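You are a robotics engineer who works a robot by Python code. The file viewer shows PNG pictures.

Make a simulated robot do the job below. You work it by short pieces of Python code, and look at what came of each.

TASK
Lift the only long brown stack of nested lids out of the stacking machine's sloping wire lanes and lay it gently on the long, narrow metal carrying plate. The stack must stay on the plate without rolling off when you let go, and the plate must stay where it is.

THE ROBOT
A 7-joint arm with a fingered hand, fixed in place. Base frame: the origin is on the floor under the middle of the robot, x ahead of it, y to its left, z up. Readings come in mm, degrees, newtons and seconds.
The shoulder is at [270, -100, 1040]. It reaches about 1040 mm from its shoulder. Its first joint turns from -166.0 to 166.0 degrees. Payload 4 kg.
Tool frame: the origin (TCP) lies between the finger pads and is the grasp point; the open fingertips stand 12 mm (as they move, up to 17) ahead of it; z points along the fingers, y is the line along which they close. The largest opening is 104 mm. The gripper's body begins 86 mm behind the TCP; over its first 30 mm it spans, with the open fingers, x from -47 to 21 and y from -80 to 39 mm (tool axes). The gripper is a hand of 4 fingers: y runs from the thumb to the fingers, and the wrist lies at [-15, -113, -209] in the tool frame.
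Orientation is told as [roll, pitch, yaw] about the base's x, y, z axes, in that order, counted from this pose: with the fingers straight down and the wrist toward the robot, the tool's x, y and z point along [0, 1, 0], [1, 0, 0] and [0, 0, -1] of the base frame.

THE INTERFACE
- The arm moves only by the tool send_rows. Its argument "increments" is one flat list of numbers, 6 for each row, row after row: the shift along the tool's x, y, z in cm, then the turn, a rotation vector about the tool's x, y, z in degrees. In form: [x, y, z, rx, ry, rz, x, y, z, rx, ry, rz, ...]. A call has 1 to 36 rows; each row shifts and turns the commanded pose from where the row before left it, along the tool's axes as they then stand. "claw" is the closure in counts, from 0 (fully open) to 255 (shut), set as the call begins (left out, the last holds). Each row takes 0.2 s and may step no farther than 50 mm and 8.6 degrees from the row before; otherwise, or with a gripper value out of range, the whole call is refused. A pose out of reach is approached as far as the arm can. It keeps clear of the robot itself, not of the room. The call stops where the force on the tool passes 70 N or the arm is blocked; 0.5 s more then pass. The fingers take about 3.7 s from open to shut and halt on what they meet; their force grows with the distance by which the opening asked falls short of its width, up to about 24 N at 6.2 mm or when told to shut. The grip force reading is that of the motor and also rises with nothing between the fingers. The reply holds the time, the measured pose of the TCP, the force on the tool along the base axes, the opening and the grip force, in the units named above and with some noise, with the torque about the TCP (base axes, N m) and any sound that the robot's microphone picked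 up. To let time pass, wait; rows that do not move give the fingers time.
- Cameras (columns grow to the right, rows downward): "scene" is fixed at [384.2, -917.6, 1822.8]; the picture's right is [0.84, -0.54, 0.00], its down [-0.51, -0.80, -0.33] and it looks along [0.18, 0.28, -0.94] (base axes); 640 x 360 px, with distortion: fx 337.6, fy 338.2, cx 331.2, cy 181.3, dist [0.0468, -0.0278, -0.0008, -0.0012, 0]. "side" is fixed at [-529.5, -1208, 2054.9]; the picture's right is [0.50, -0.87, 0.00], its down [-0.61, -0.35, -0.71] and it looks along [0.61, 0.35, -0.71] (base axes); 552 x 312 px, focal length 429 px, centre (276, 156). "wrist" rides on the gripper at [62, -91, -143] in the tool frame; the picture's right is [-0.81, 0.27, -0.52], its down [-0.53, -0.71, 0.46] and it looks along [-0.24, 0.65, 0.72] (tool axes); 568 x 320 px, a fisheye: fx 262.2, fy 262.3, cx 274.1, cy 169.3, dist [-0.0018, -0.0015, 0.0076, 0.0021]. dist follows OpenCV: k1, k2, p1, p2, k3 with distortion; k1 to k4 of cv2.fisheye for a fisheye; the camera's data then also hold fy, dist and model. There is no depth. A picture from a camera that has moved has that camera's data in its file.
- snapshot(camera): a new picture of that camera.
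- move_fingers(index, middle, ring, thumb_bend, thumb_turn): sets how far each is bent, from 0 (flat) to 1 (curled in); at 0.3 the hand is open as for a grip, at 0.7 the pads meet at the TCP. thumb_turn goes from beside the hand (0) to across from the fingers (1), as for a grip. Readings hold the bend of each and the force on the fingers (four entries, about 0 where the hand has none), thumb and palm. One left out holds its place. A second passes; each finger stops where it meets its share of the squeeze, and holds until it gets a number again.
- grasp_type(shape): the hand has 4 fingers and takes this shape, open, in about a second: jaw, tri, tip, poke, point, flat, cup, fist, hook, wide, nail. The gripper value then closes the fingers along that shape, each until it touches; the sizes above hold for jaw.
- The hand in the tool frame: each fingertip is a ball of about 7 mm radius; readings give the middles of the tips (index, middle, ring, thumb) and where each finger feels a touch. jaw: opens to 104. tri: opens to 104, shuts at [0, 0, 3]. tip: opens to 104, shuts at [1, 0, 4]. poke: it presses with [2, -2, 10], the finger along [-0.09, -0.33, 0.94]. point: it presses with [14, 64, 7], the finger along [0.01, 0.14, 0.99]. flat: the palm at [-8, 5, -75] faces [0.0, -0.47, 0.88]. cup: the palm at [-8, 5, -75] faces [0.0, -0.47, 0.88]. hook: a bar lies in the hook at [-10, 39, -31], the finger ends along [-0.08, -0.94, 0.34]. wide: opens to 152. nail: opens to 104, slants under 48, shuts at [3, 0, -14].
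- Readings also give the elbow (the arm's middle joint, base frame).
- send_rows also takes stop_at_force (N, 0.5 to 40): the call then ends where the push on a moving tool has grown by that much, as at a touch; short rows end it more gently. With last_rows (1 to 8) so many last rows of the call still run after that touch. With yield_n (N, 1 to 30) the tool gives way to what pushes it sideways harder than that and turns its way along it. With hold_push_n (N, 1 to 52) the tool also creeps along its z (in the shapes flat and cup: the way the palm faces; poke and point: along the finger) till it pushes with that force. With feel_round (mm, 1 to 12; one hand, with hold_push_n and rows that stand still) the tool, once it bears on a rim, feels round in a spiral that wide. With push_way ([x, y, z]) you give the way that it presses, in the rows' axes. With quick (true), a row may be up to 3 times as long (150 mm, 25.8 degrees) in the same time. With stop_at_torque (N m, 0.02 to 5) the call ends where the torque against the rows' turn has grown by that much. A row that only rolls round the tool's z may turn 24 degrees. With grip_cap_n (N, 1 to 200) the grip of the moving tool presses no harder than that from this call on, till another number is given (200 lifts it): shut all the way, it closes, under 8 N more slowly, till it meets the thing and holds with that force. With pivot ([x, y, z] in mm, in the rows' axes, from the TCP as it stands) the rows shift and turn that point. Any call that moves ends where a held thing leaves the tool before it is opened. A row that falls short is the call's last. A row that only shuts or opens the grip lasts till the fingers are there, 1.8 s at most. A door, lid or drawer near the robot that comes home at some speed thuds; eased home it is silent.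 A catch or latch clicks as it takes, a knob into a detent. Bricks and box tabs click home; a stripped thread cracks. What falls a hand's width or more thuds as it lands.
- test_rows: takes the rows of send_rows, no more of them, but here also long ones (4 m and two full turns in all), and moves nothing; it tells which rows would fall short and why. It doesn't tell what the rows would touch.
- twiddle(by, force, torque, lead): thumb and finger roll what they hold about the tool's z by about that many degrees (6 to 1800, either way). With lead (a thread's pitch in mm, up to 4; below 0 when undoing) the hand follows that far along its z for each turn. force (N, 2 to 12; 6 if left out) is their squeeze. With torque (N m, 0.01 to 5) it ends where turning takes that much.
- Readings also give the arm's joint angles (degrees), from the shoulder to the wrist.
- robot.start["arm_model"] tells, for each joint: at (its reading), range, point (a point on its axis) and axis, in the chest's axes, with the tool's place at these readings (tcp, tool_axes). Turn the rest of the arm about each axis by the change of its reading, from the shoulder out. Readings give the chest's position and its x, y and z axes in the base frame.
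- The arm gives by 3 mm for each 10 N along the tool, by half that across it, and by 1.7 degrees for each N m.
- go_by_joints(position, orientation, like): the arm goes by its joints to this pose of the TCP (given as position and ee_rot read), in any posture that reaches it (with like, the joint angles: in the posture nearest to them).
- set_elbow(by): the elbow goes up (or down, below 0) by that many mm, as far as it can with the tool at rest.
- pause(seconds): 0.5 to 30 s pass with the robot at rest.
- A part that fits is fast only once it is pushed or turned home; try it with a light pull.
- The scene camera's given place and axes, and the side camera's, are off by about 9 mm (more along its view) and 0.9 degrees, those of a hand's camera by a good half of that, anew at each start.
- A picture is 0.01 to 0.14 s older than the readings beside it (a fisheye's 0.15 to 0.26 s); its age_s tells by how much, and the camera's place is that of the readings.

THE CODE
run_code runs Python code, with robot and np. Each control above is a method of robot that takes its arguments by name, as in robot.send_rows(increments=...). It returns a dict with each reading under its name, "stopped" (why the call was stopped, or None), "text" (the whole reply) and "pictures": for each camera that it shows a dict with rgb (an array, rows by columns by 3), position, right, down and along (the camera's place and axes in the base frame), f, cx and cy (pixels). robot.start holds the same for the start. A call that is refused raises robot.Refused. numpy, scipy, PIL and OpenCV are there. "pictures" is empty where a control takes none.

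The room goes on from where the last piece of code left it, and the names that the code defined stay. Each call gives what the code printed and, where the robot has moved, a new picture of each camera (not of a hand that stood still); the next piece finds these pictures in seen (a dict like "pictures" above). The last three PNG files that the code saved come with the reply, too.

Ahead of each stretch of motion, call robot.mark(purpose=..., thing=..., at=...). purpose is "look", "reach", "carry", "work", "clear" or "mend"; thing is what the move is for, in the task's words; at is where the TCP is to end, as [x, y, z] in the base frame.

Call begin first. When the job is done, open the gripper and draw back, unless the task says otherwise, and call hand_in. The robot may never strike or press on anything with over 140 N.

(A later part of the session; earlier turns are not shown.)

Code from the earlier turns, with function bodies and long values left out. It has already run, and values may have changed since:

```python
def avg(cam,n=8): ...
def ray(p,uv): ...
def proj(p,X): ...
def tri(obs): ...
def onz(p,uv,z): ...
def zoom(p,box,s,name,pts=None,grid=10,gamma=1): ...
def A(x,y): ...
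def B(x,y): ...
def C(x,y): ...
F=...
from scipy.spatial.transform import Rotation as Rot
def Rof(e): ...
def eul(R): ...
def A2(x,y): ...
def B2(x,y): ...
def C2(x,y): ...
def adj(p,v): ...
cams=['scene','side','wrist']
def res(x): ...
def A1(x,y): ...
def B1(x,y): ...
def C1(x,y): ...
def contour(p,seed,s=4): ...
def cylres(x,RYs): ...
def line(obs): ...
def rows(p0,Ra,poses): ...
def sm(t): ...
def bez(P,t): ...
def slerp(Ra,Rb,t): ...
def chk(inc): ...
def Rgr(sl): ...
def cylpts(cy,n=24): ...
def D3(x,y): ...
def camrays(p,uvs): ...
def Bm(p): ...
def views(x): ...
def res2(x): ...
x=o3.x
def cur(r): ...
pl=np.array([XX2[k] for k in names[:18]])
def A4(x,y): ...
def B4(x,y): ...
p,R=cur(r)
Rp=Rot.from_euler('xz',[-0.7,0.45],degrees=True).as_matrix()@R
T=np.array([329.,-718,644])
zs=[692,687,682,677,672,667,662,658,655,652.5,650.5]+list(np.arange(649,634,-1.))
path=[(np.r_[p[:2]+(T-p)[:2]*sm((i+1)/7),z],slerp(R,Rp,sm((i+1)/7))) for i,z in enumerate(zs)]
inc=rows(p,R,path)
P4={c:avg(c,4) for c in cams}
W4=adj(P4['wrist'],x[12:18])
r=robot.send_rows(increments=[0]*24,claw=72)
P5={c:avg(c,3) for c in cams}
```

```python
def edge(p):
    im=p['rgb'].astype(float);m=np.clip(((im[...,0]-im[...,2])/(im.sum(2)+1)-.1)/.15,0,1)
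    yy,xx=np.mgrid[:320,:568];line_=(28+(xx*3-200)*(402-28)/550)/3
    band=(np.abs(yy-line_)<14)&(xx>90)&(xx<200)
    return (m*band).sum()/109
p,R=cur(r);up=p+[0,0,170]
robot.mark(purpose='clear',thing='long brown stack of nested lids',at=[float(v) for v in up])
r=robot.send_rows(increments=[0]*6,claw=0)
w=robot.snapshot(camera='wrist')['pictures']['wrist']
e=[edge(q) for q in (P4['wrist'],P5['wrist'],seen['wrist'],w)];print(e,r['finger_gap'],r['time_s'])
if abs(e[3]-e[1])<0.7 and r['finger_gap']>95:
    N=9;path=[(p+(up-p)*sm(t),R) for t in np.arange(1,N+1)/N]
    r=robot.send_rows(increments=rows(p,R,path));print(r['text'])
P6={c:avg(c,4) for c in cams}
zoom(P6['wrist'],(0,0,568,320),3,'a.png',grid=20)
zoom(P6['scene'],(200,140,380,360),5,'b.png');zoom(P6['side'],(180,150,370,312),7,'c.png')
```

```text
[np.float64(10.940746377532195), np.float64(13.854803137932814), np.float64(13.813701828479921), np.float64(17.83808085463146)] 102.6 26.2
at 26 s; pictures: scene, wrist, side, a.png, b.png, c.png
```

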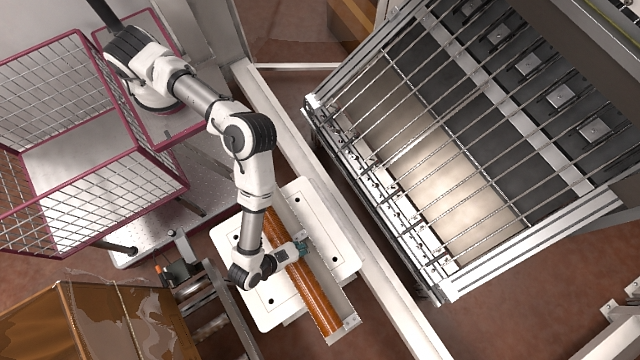

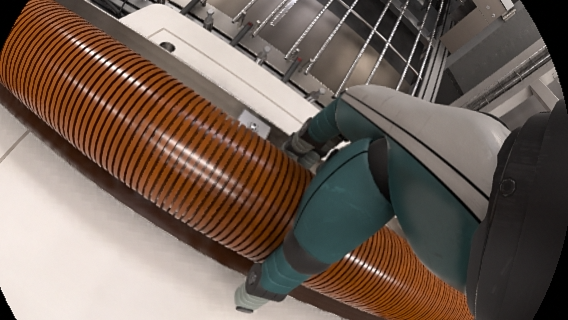

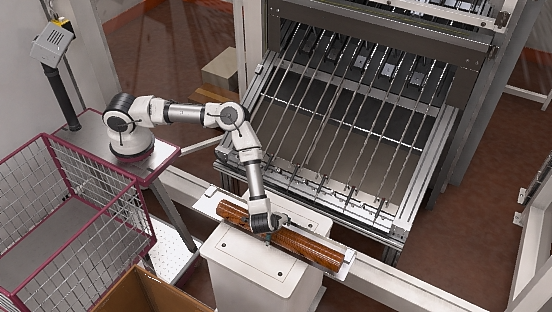

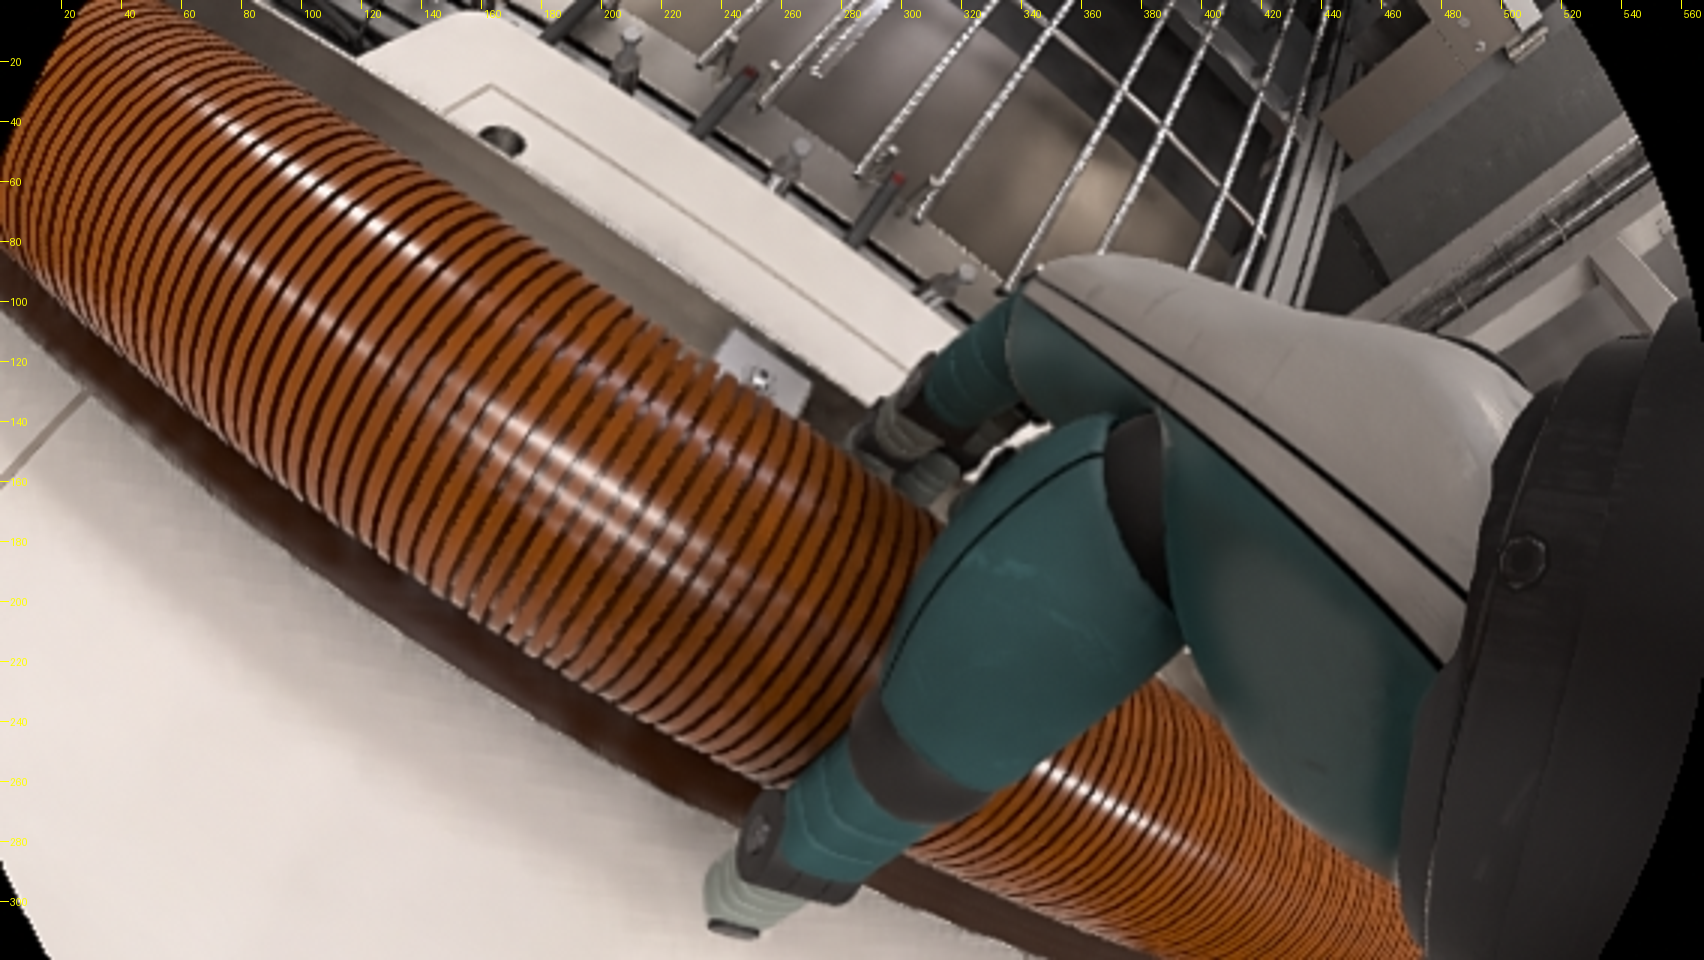

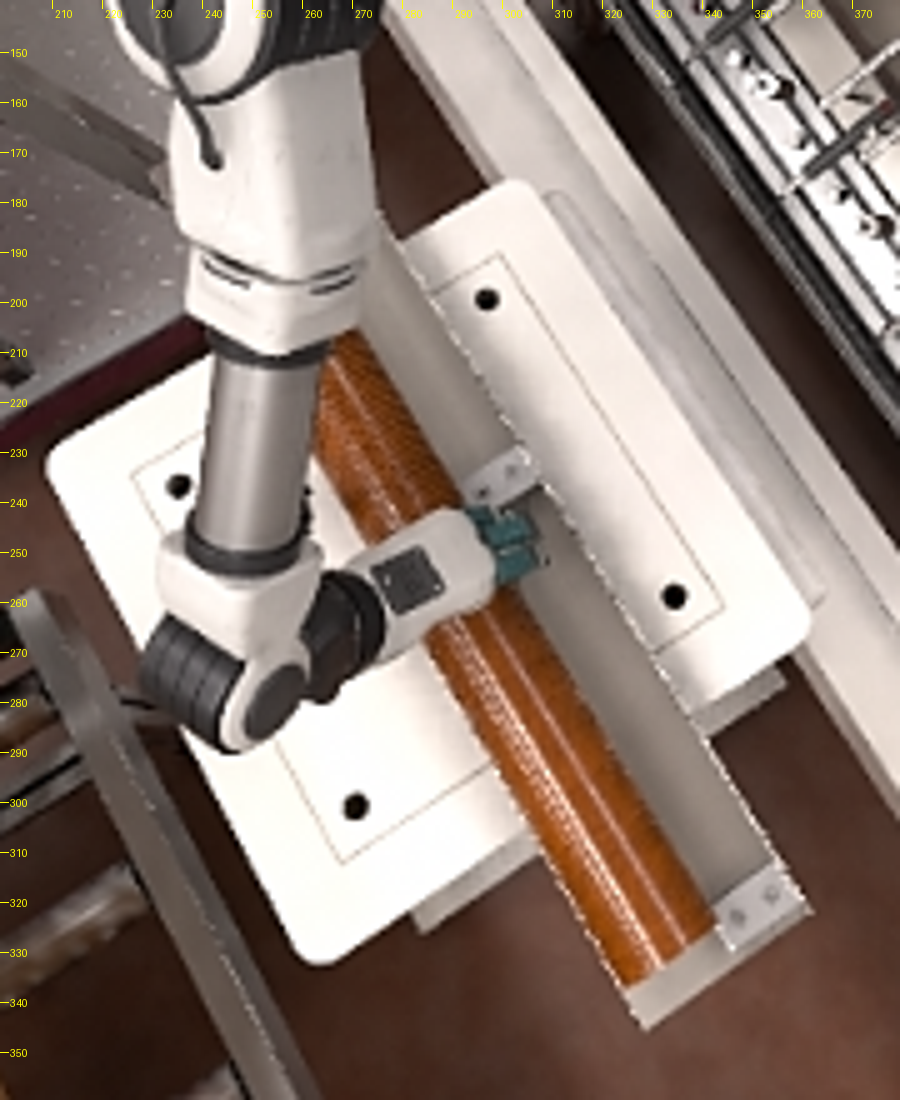

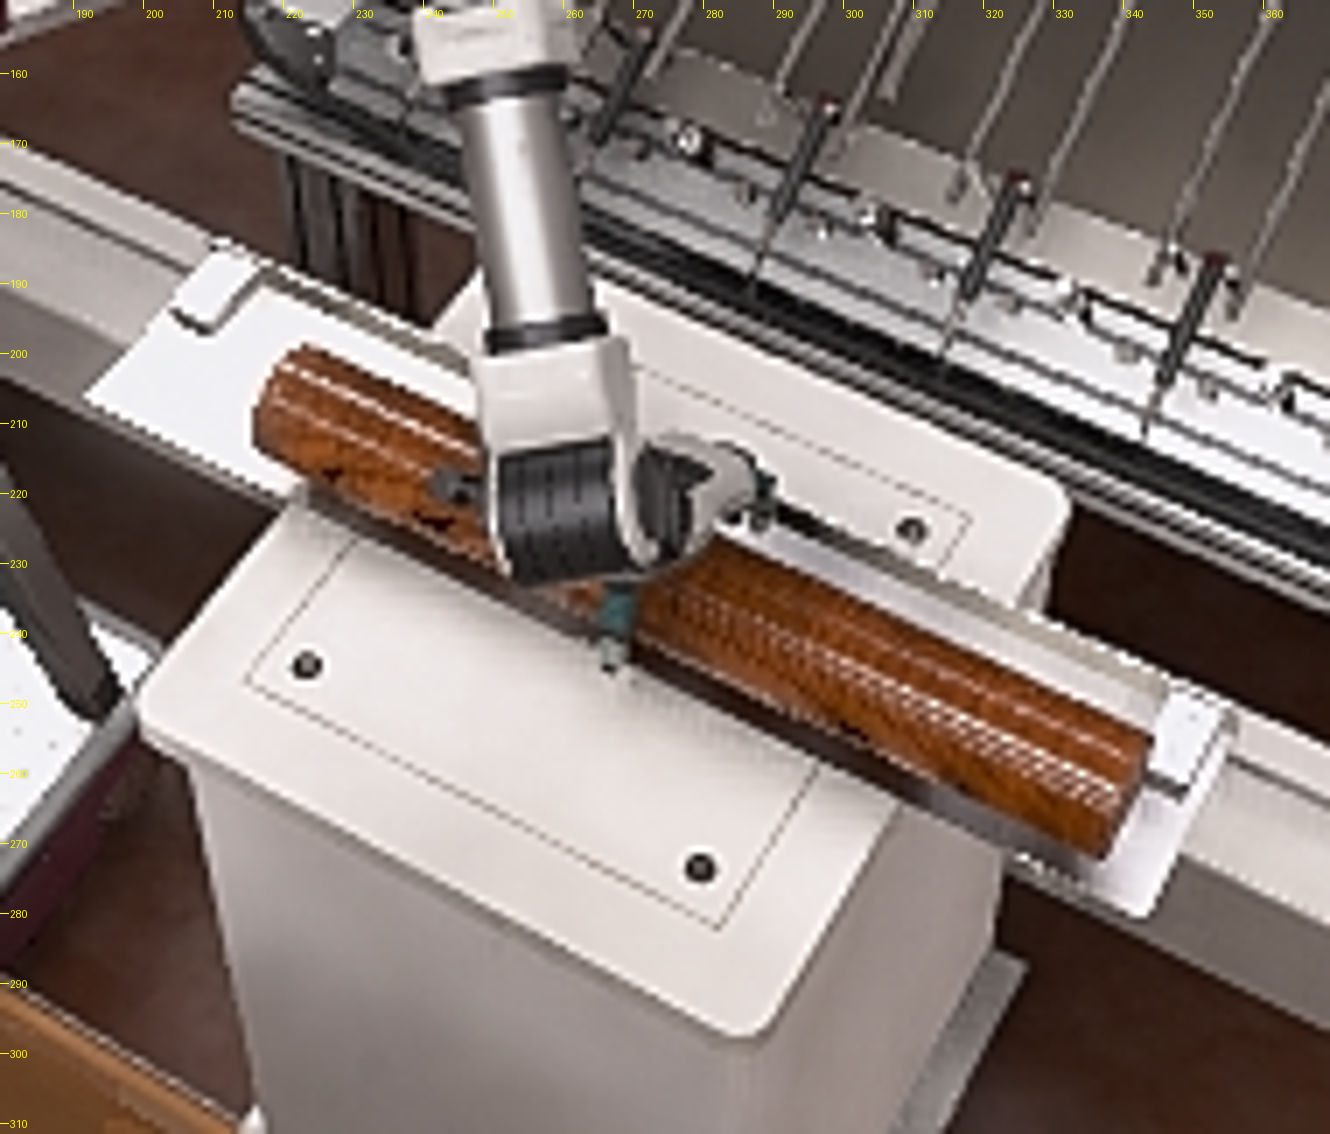

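```python
print(edge(P6['wrist']),edge(seen['wrist']))
for i in range(3):
    r=robot.pause(seconds=0.6);s_=robot.snapshot(camera='wrist');print(r['time_s'],edge(s_['pictures']['wrist']),r['finger forces'])
```

```text
17.840887268334217 17.807682926580668
26.8 17.793589404577755 [0.0, 0.1, 0.1, 0.1, 0.1, 0.1]
27.4 17.700570995638554 [0.0, 0.1, 0.0, 0.0, 0.0, 0.0]
28.0 17.83483200535609 [0.0, 0.0, 0.0, 0.1, 0.0, 0.1]
at 28 s; pictures: scene, wrist, side
```

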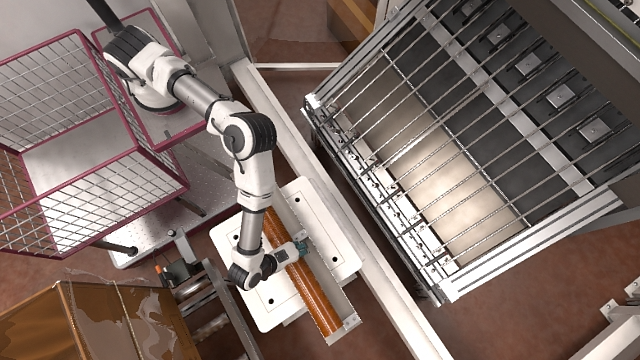

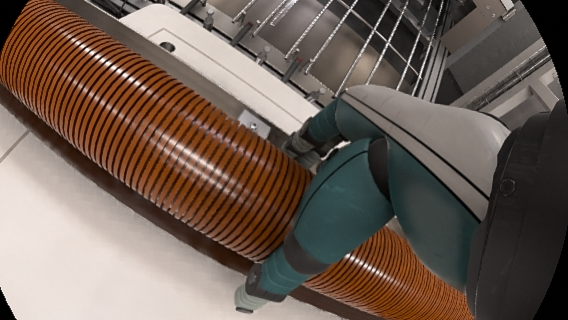

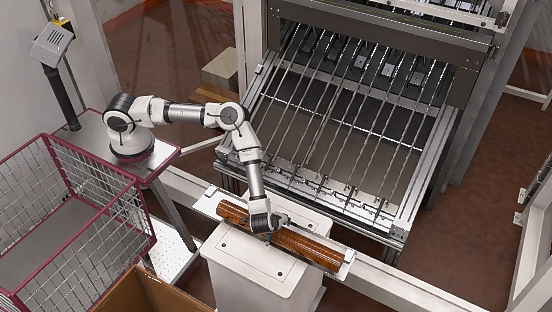

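```python
p,R=cur(r);up=p+[0,0,170];N=9
robot.mark(purpose='clear',thing='long brown stack of nested lids',at=[float(v) for v in up])
r=robot.send_rows(increments=rows(p,R,[(p+(up-p)*sm(t),R) for t in np.arange(1,N+1)/N]));print(r['text'])
P7={c:avg(c,4) for c in cams}
zoom(P7['wrist'],(0,0,568,320),3,'a.png',grid=20)
ks=['pl_near_l','pl_near_r','rim_l','rim_r']
zoom(P7['scene'],(200,140,380,360),5,'b.png',[F[k]['scene'] for k in ks]);zoom(P7['side'],(180,150,370,312),7,'c.png',[F[k]['side'] for k in ks])
```

```text
time_s: 30.2
position: [331.4, -716.8, 815.7]
ee_rot: [-0.5, 0.1, 0.4]
ft_force: [0.3, -0.1, 0.6]
moment: [-0.02, 0.01, 0.0]
finger_gap: 102.7
finger_force: 0.0
shape: jaw
bend: [0.31, 0.3, 0.3, 0.33, 0.97]
finger forces: [0.1, 0.0, 0.0, 0.0, 0.0, 0.1]
fingertips: [[6.2, 57.2, 3.7], [-10.5, 59.7, 4.4], [-27.7, 59.0, 1.5], [-0.6, -58.8, 1.7]]
joint angles: [62.6, 64.2, -54.3, 88.5, 84.6, 86.8, -142.4]
elbow: [421.6, -461.6, 1202.6]
joints allow a turn about the tool's z of: [120.0, -130.0]
chest position: [270.6, -3.0, 1039.1]
chest axes: [[1.0, 0.0, -0.0014], [0.0, 1.0, 0.0025], [0.0014, -0.0025, 1.0]]
at 30 s; pictures: scene, wrist, side, a.png, b.png, c.png
```

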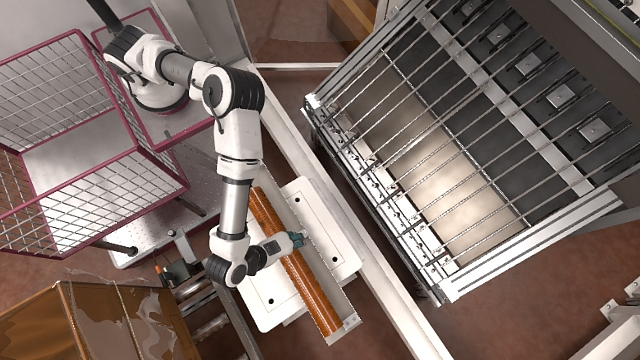

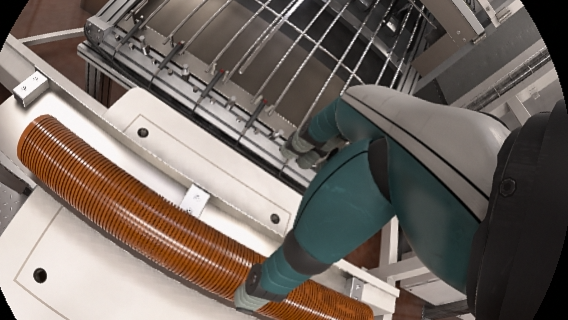

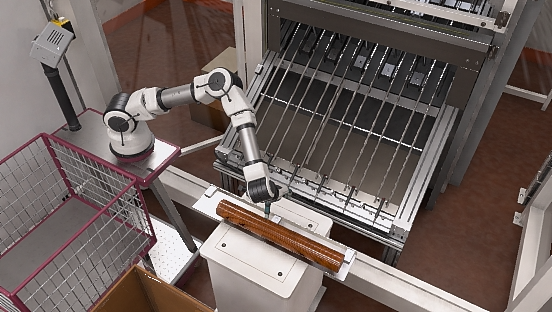

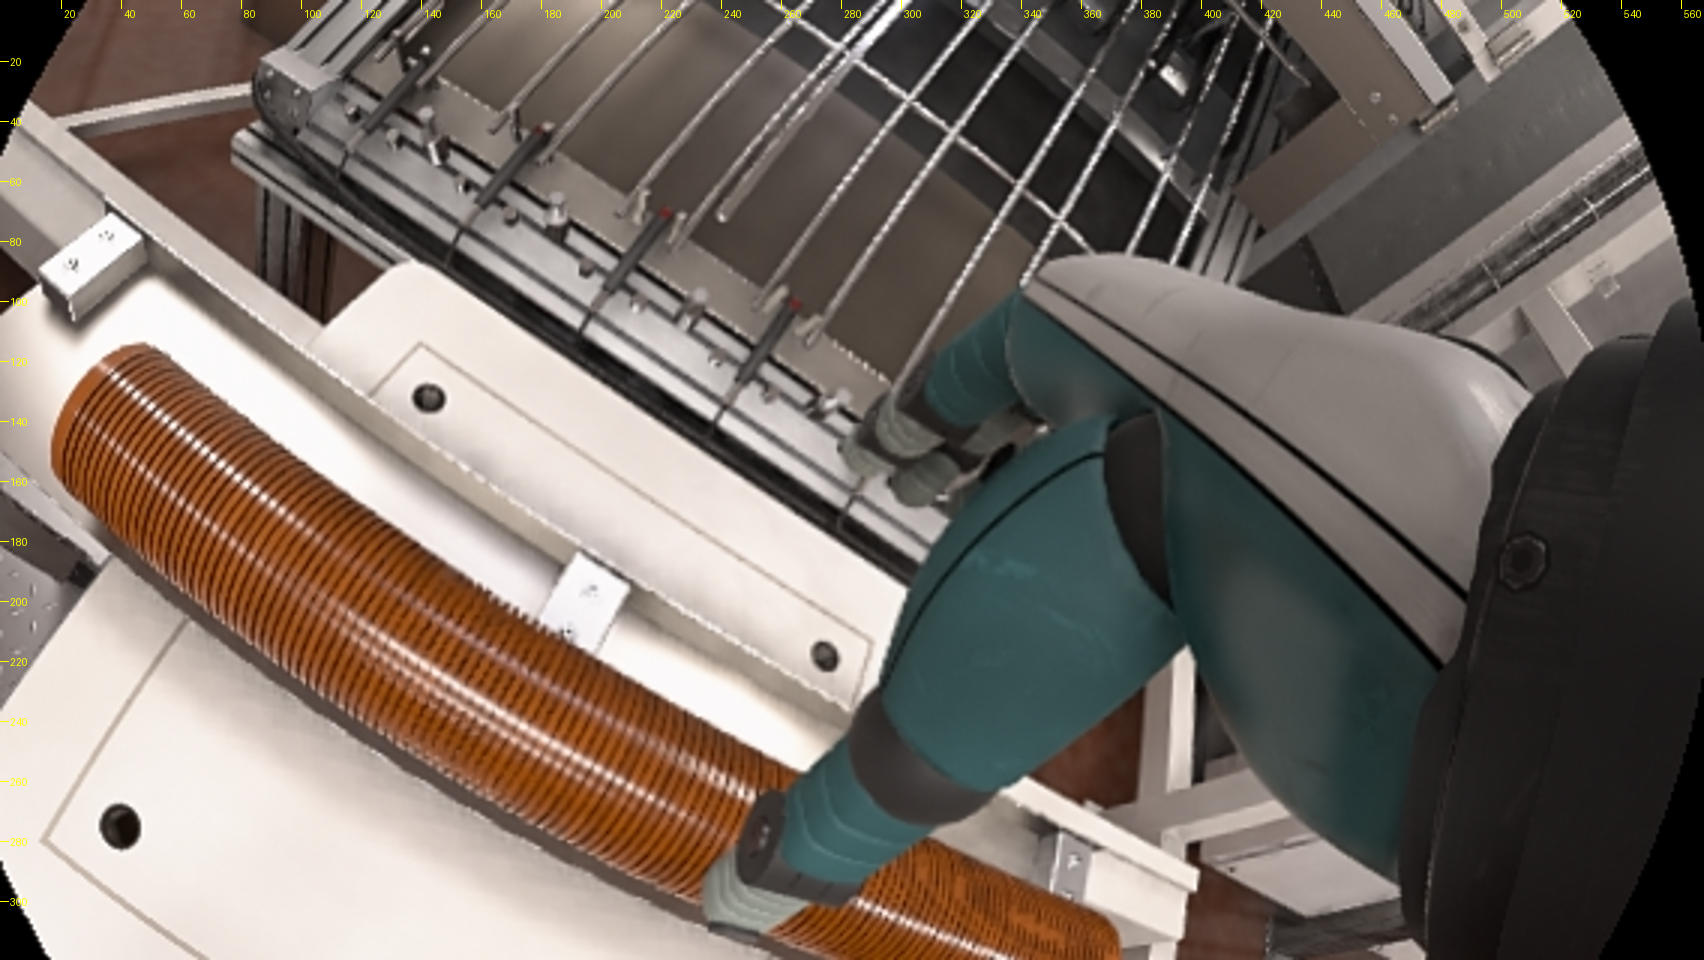

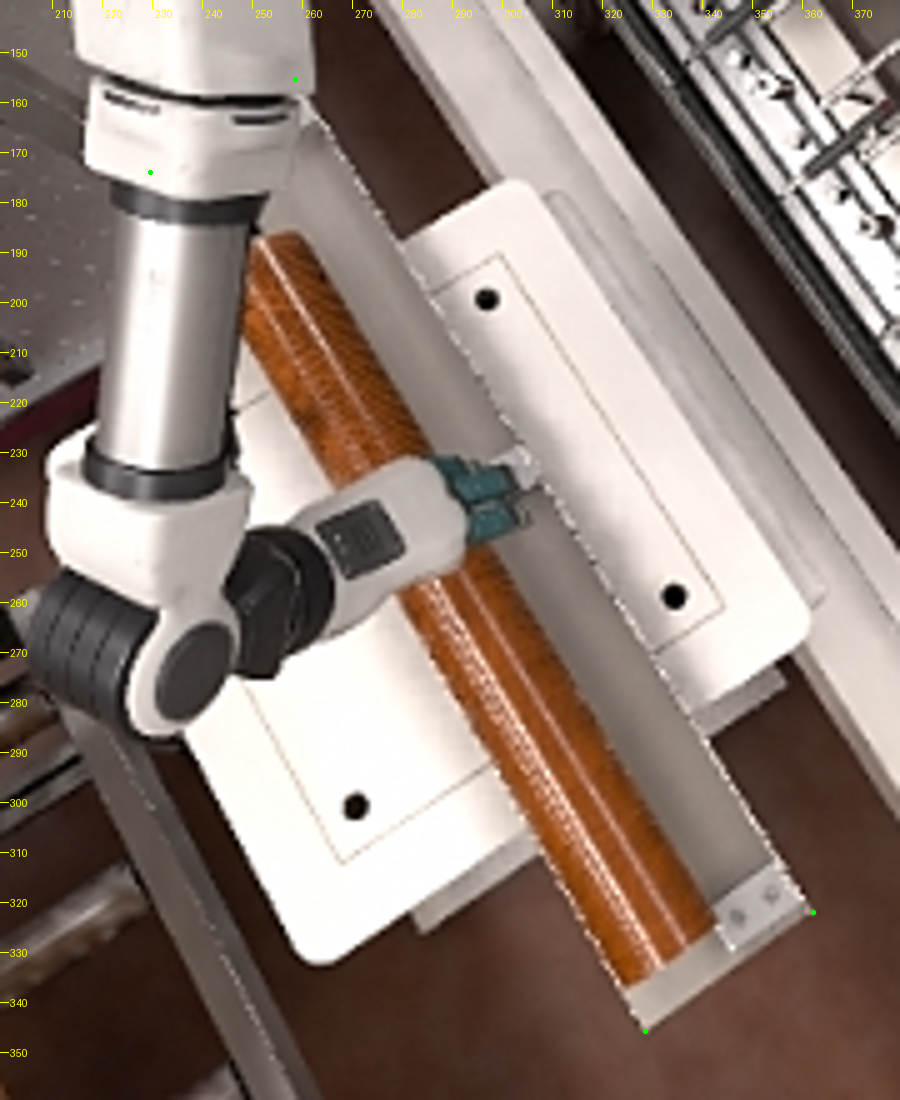

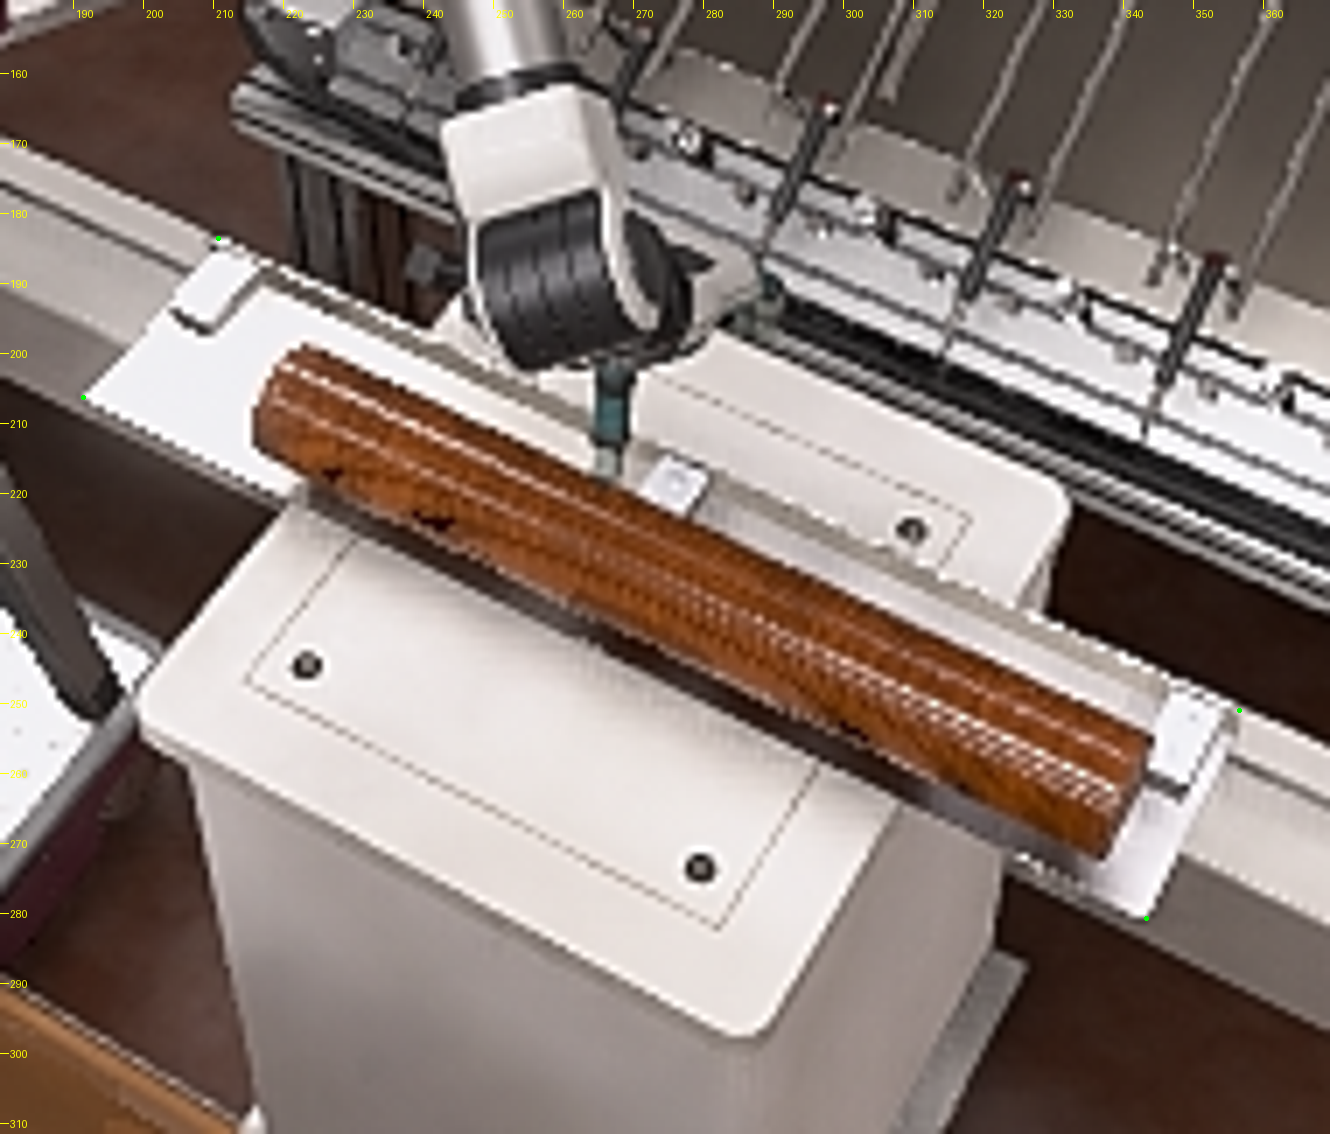

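Request:
hand_in()

```text
Handed in.
```

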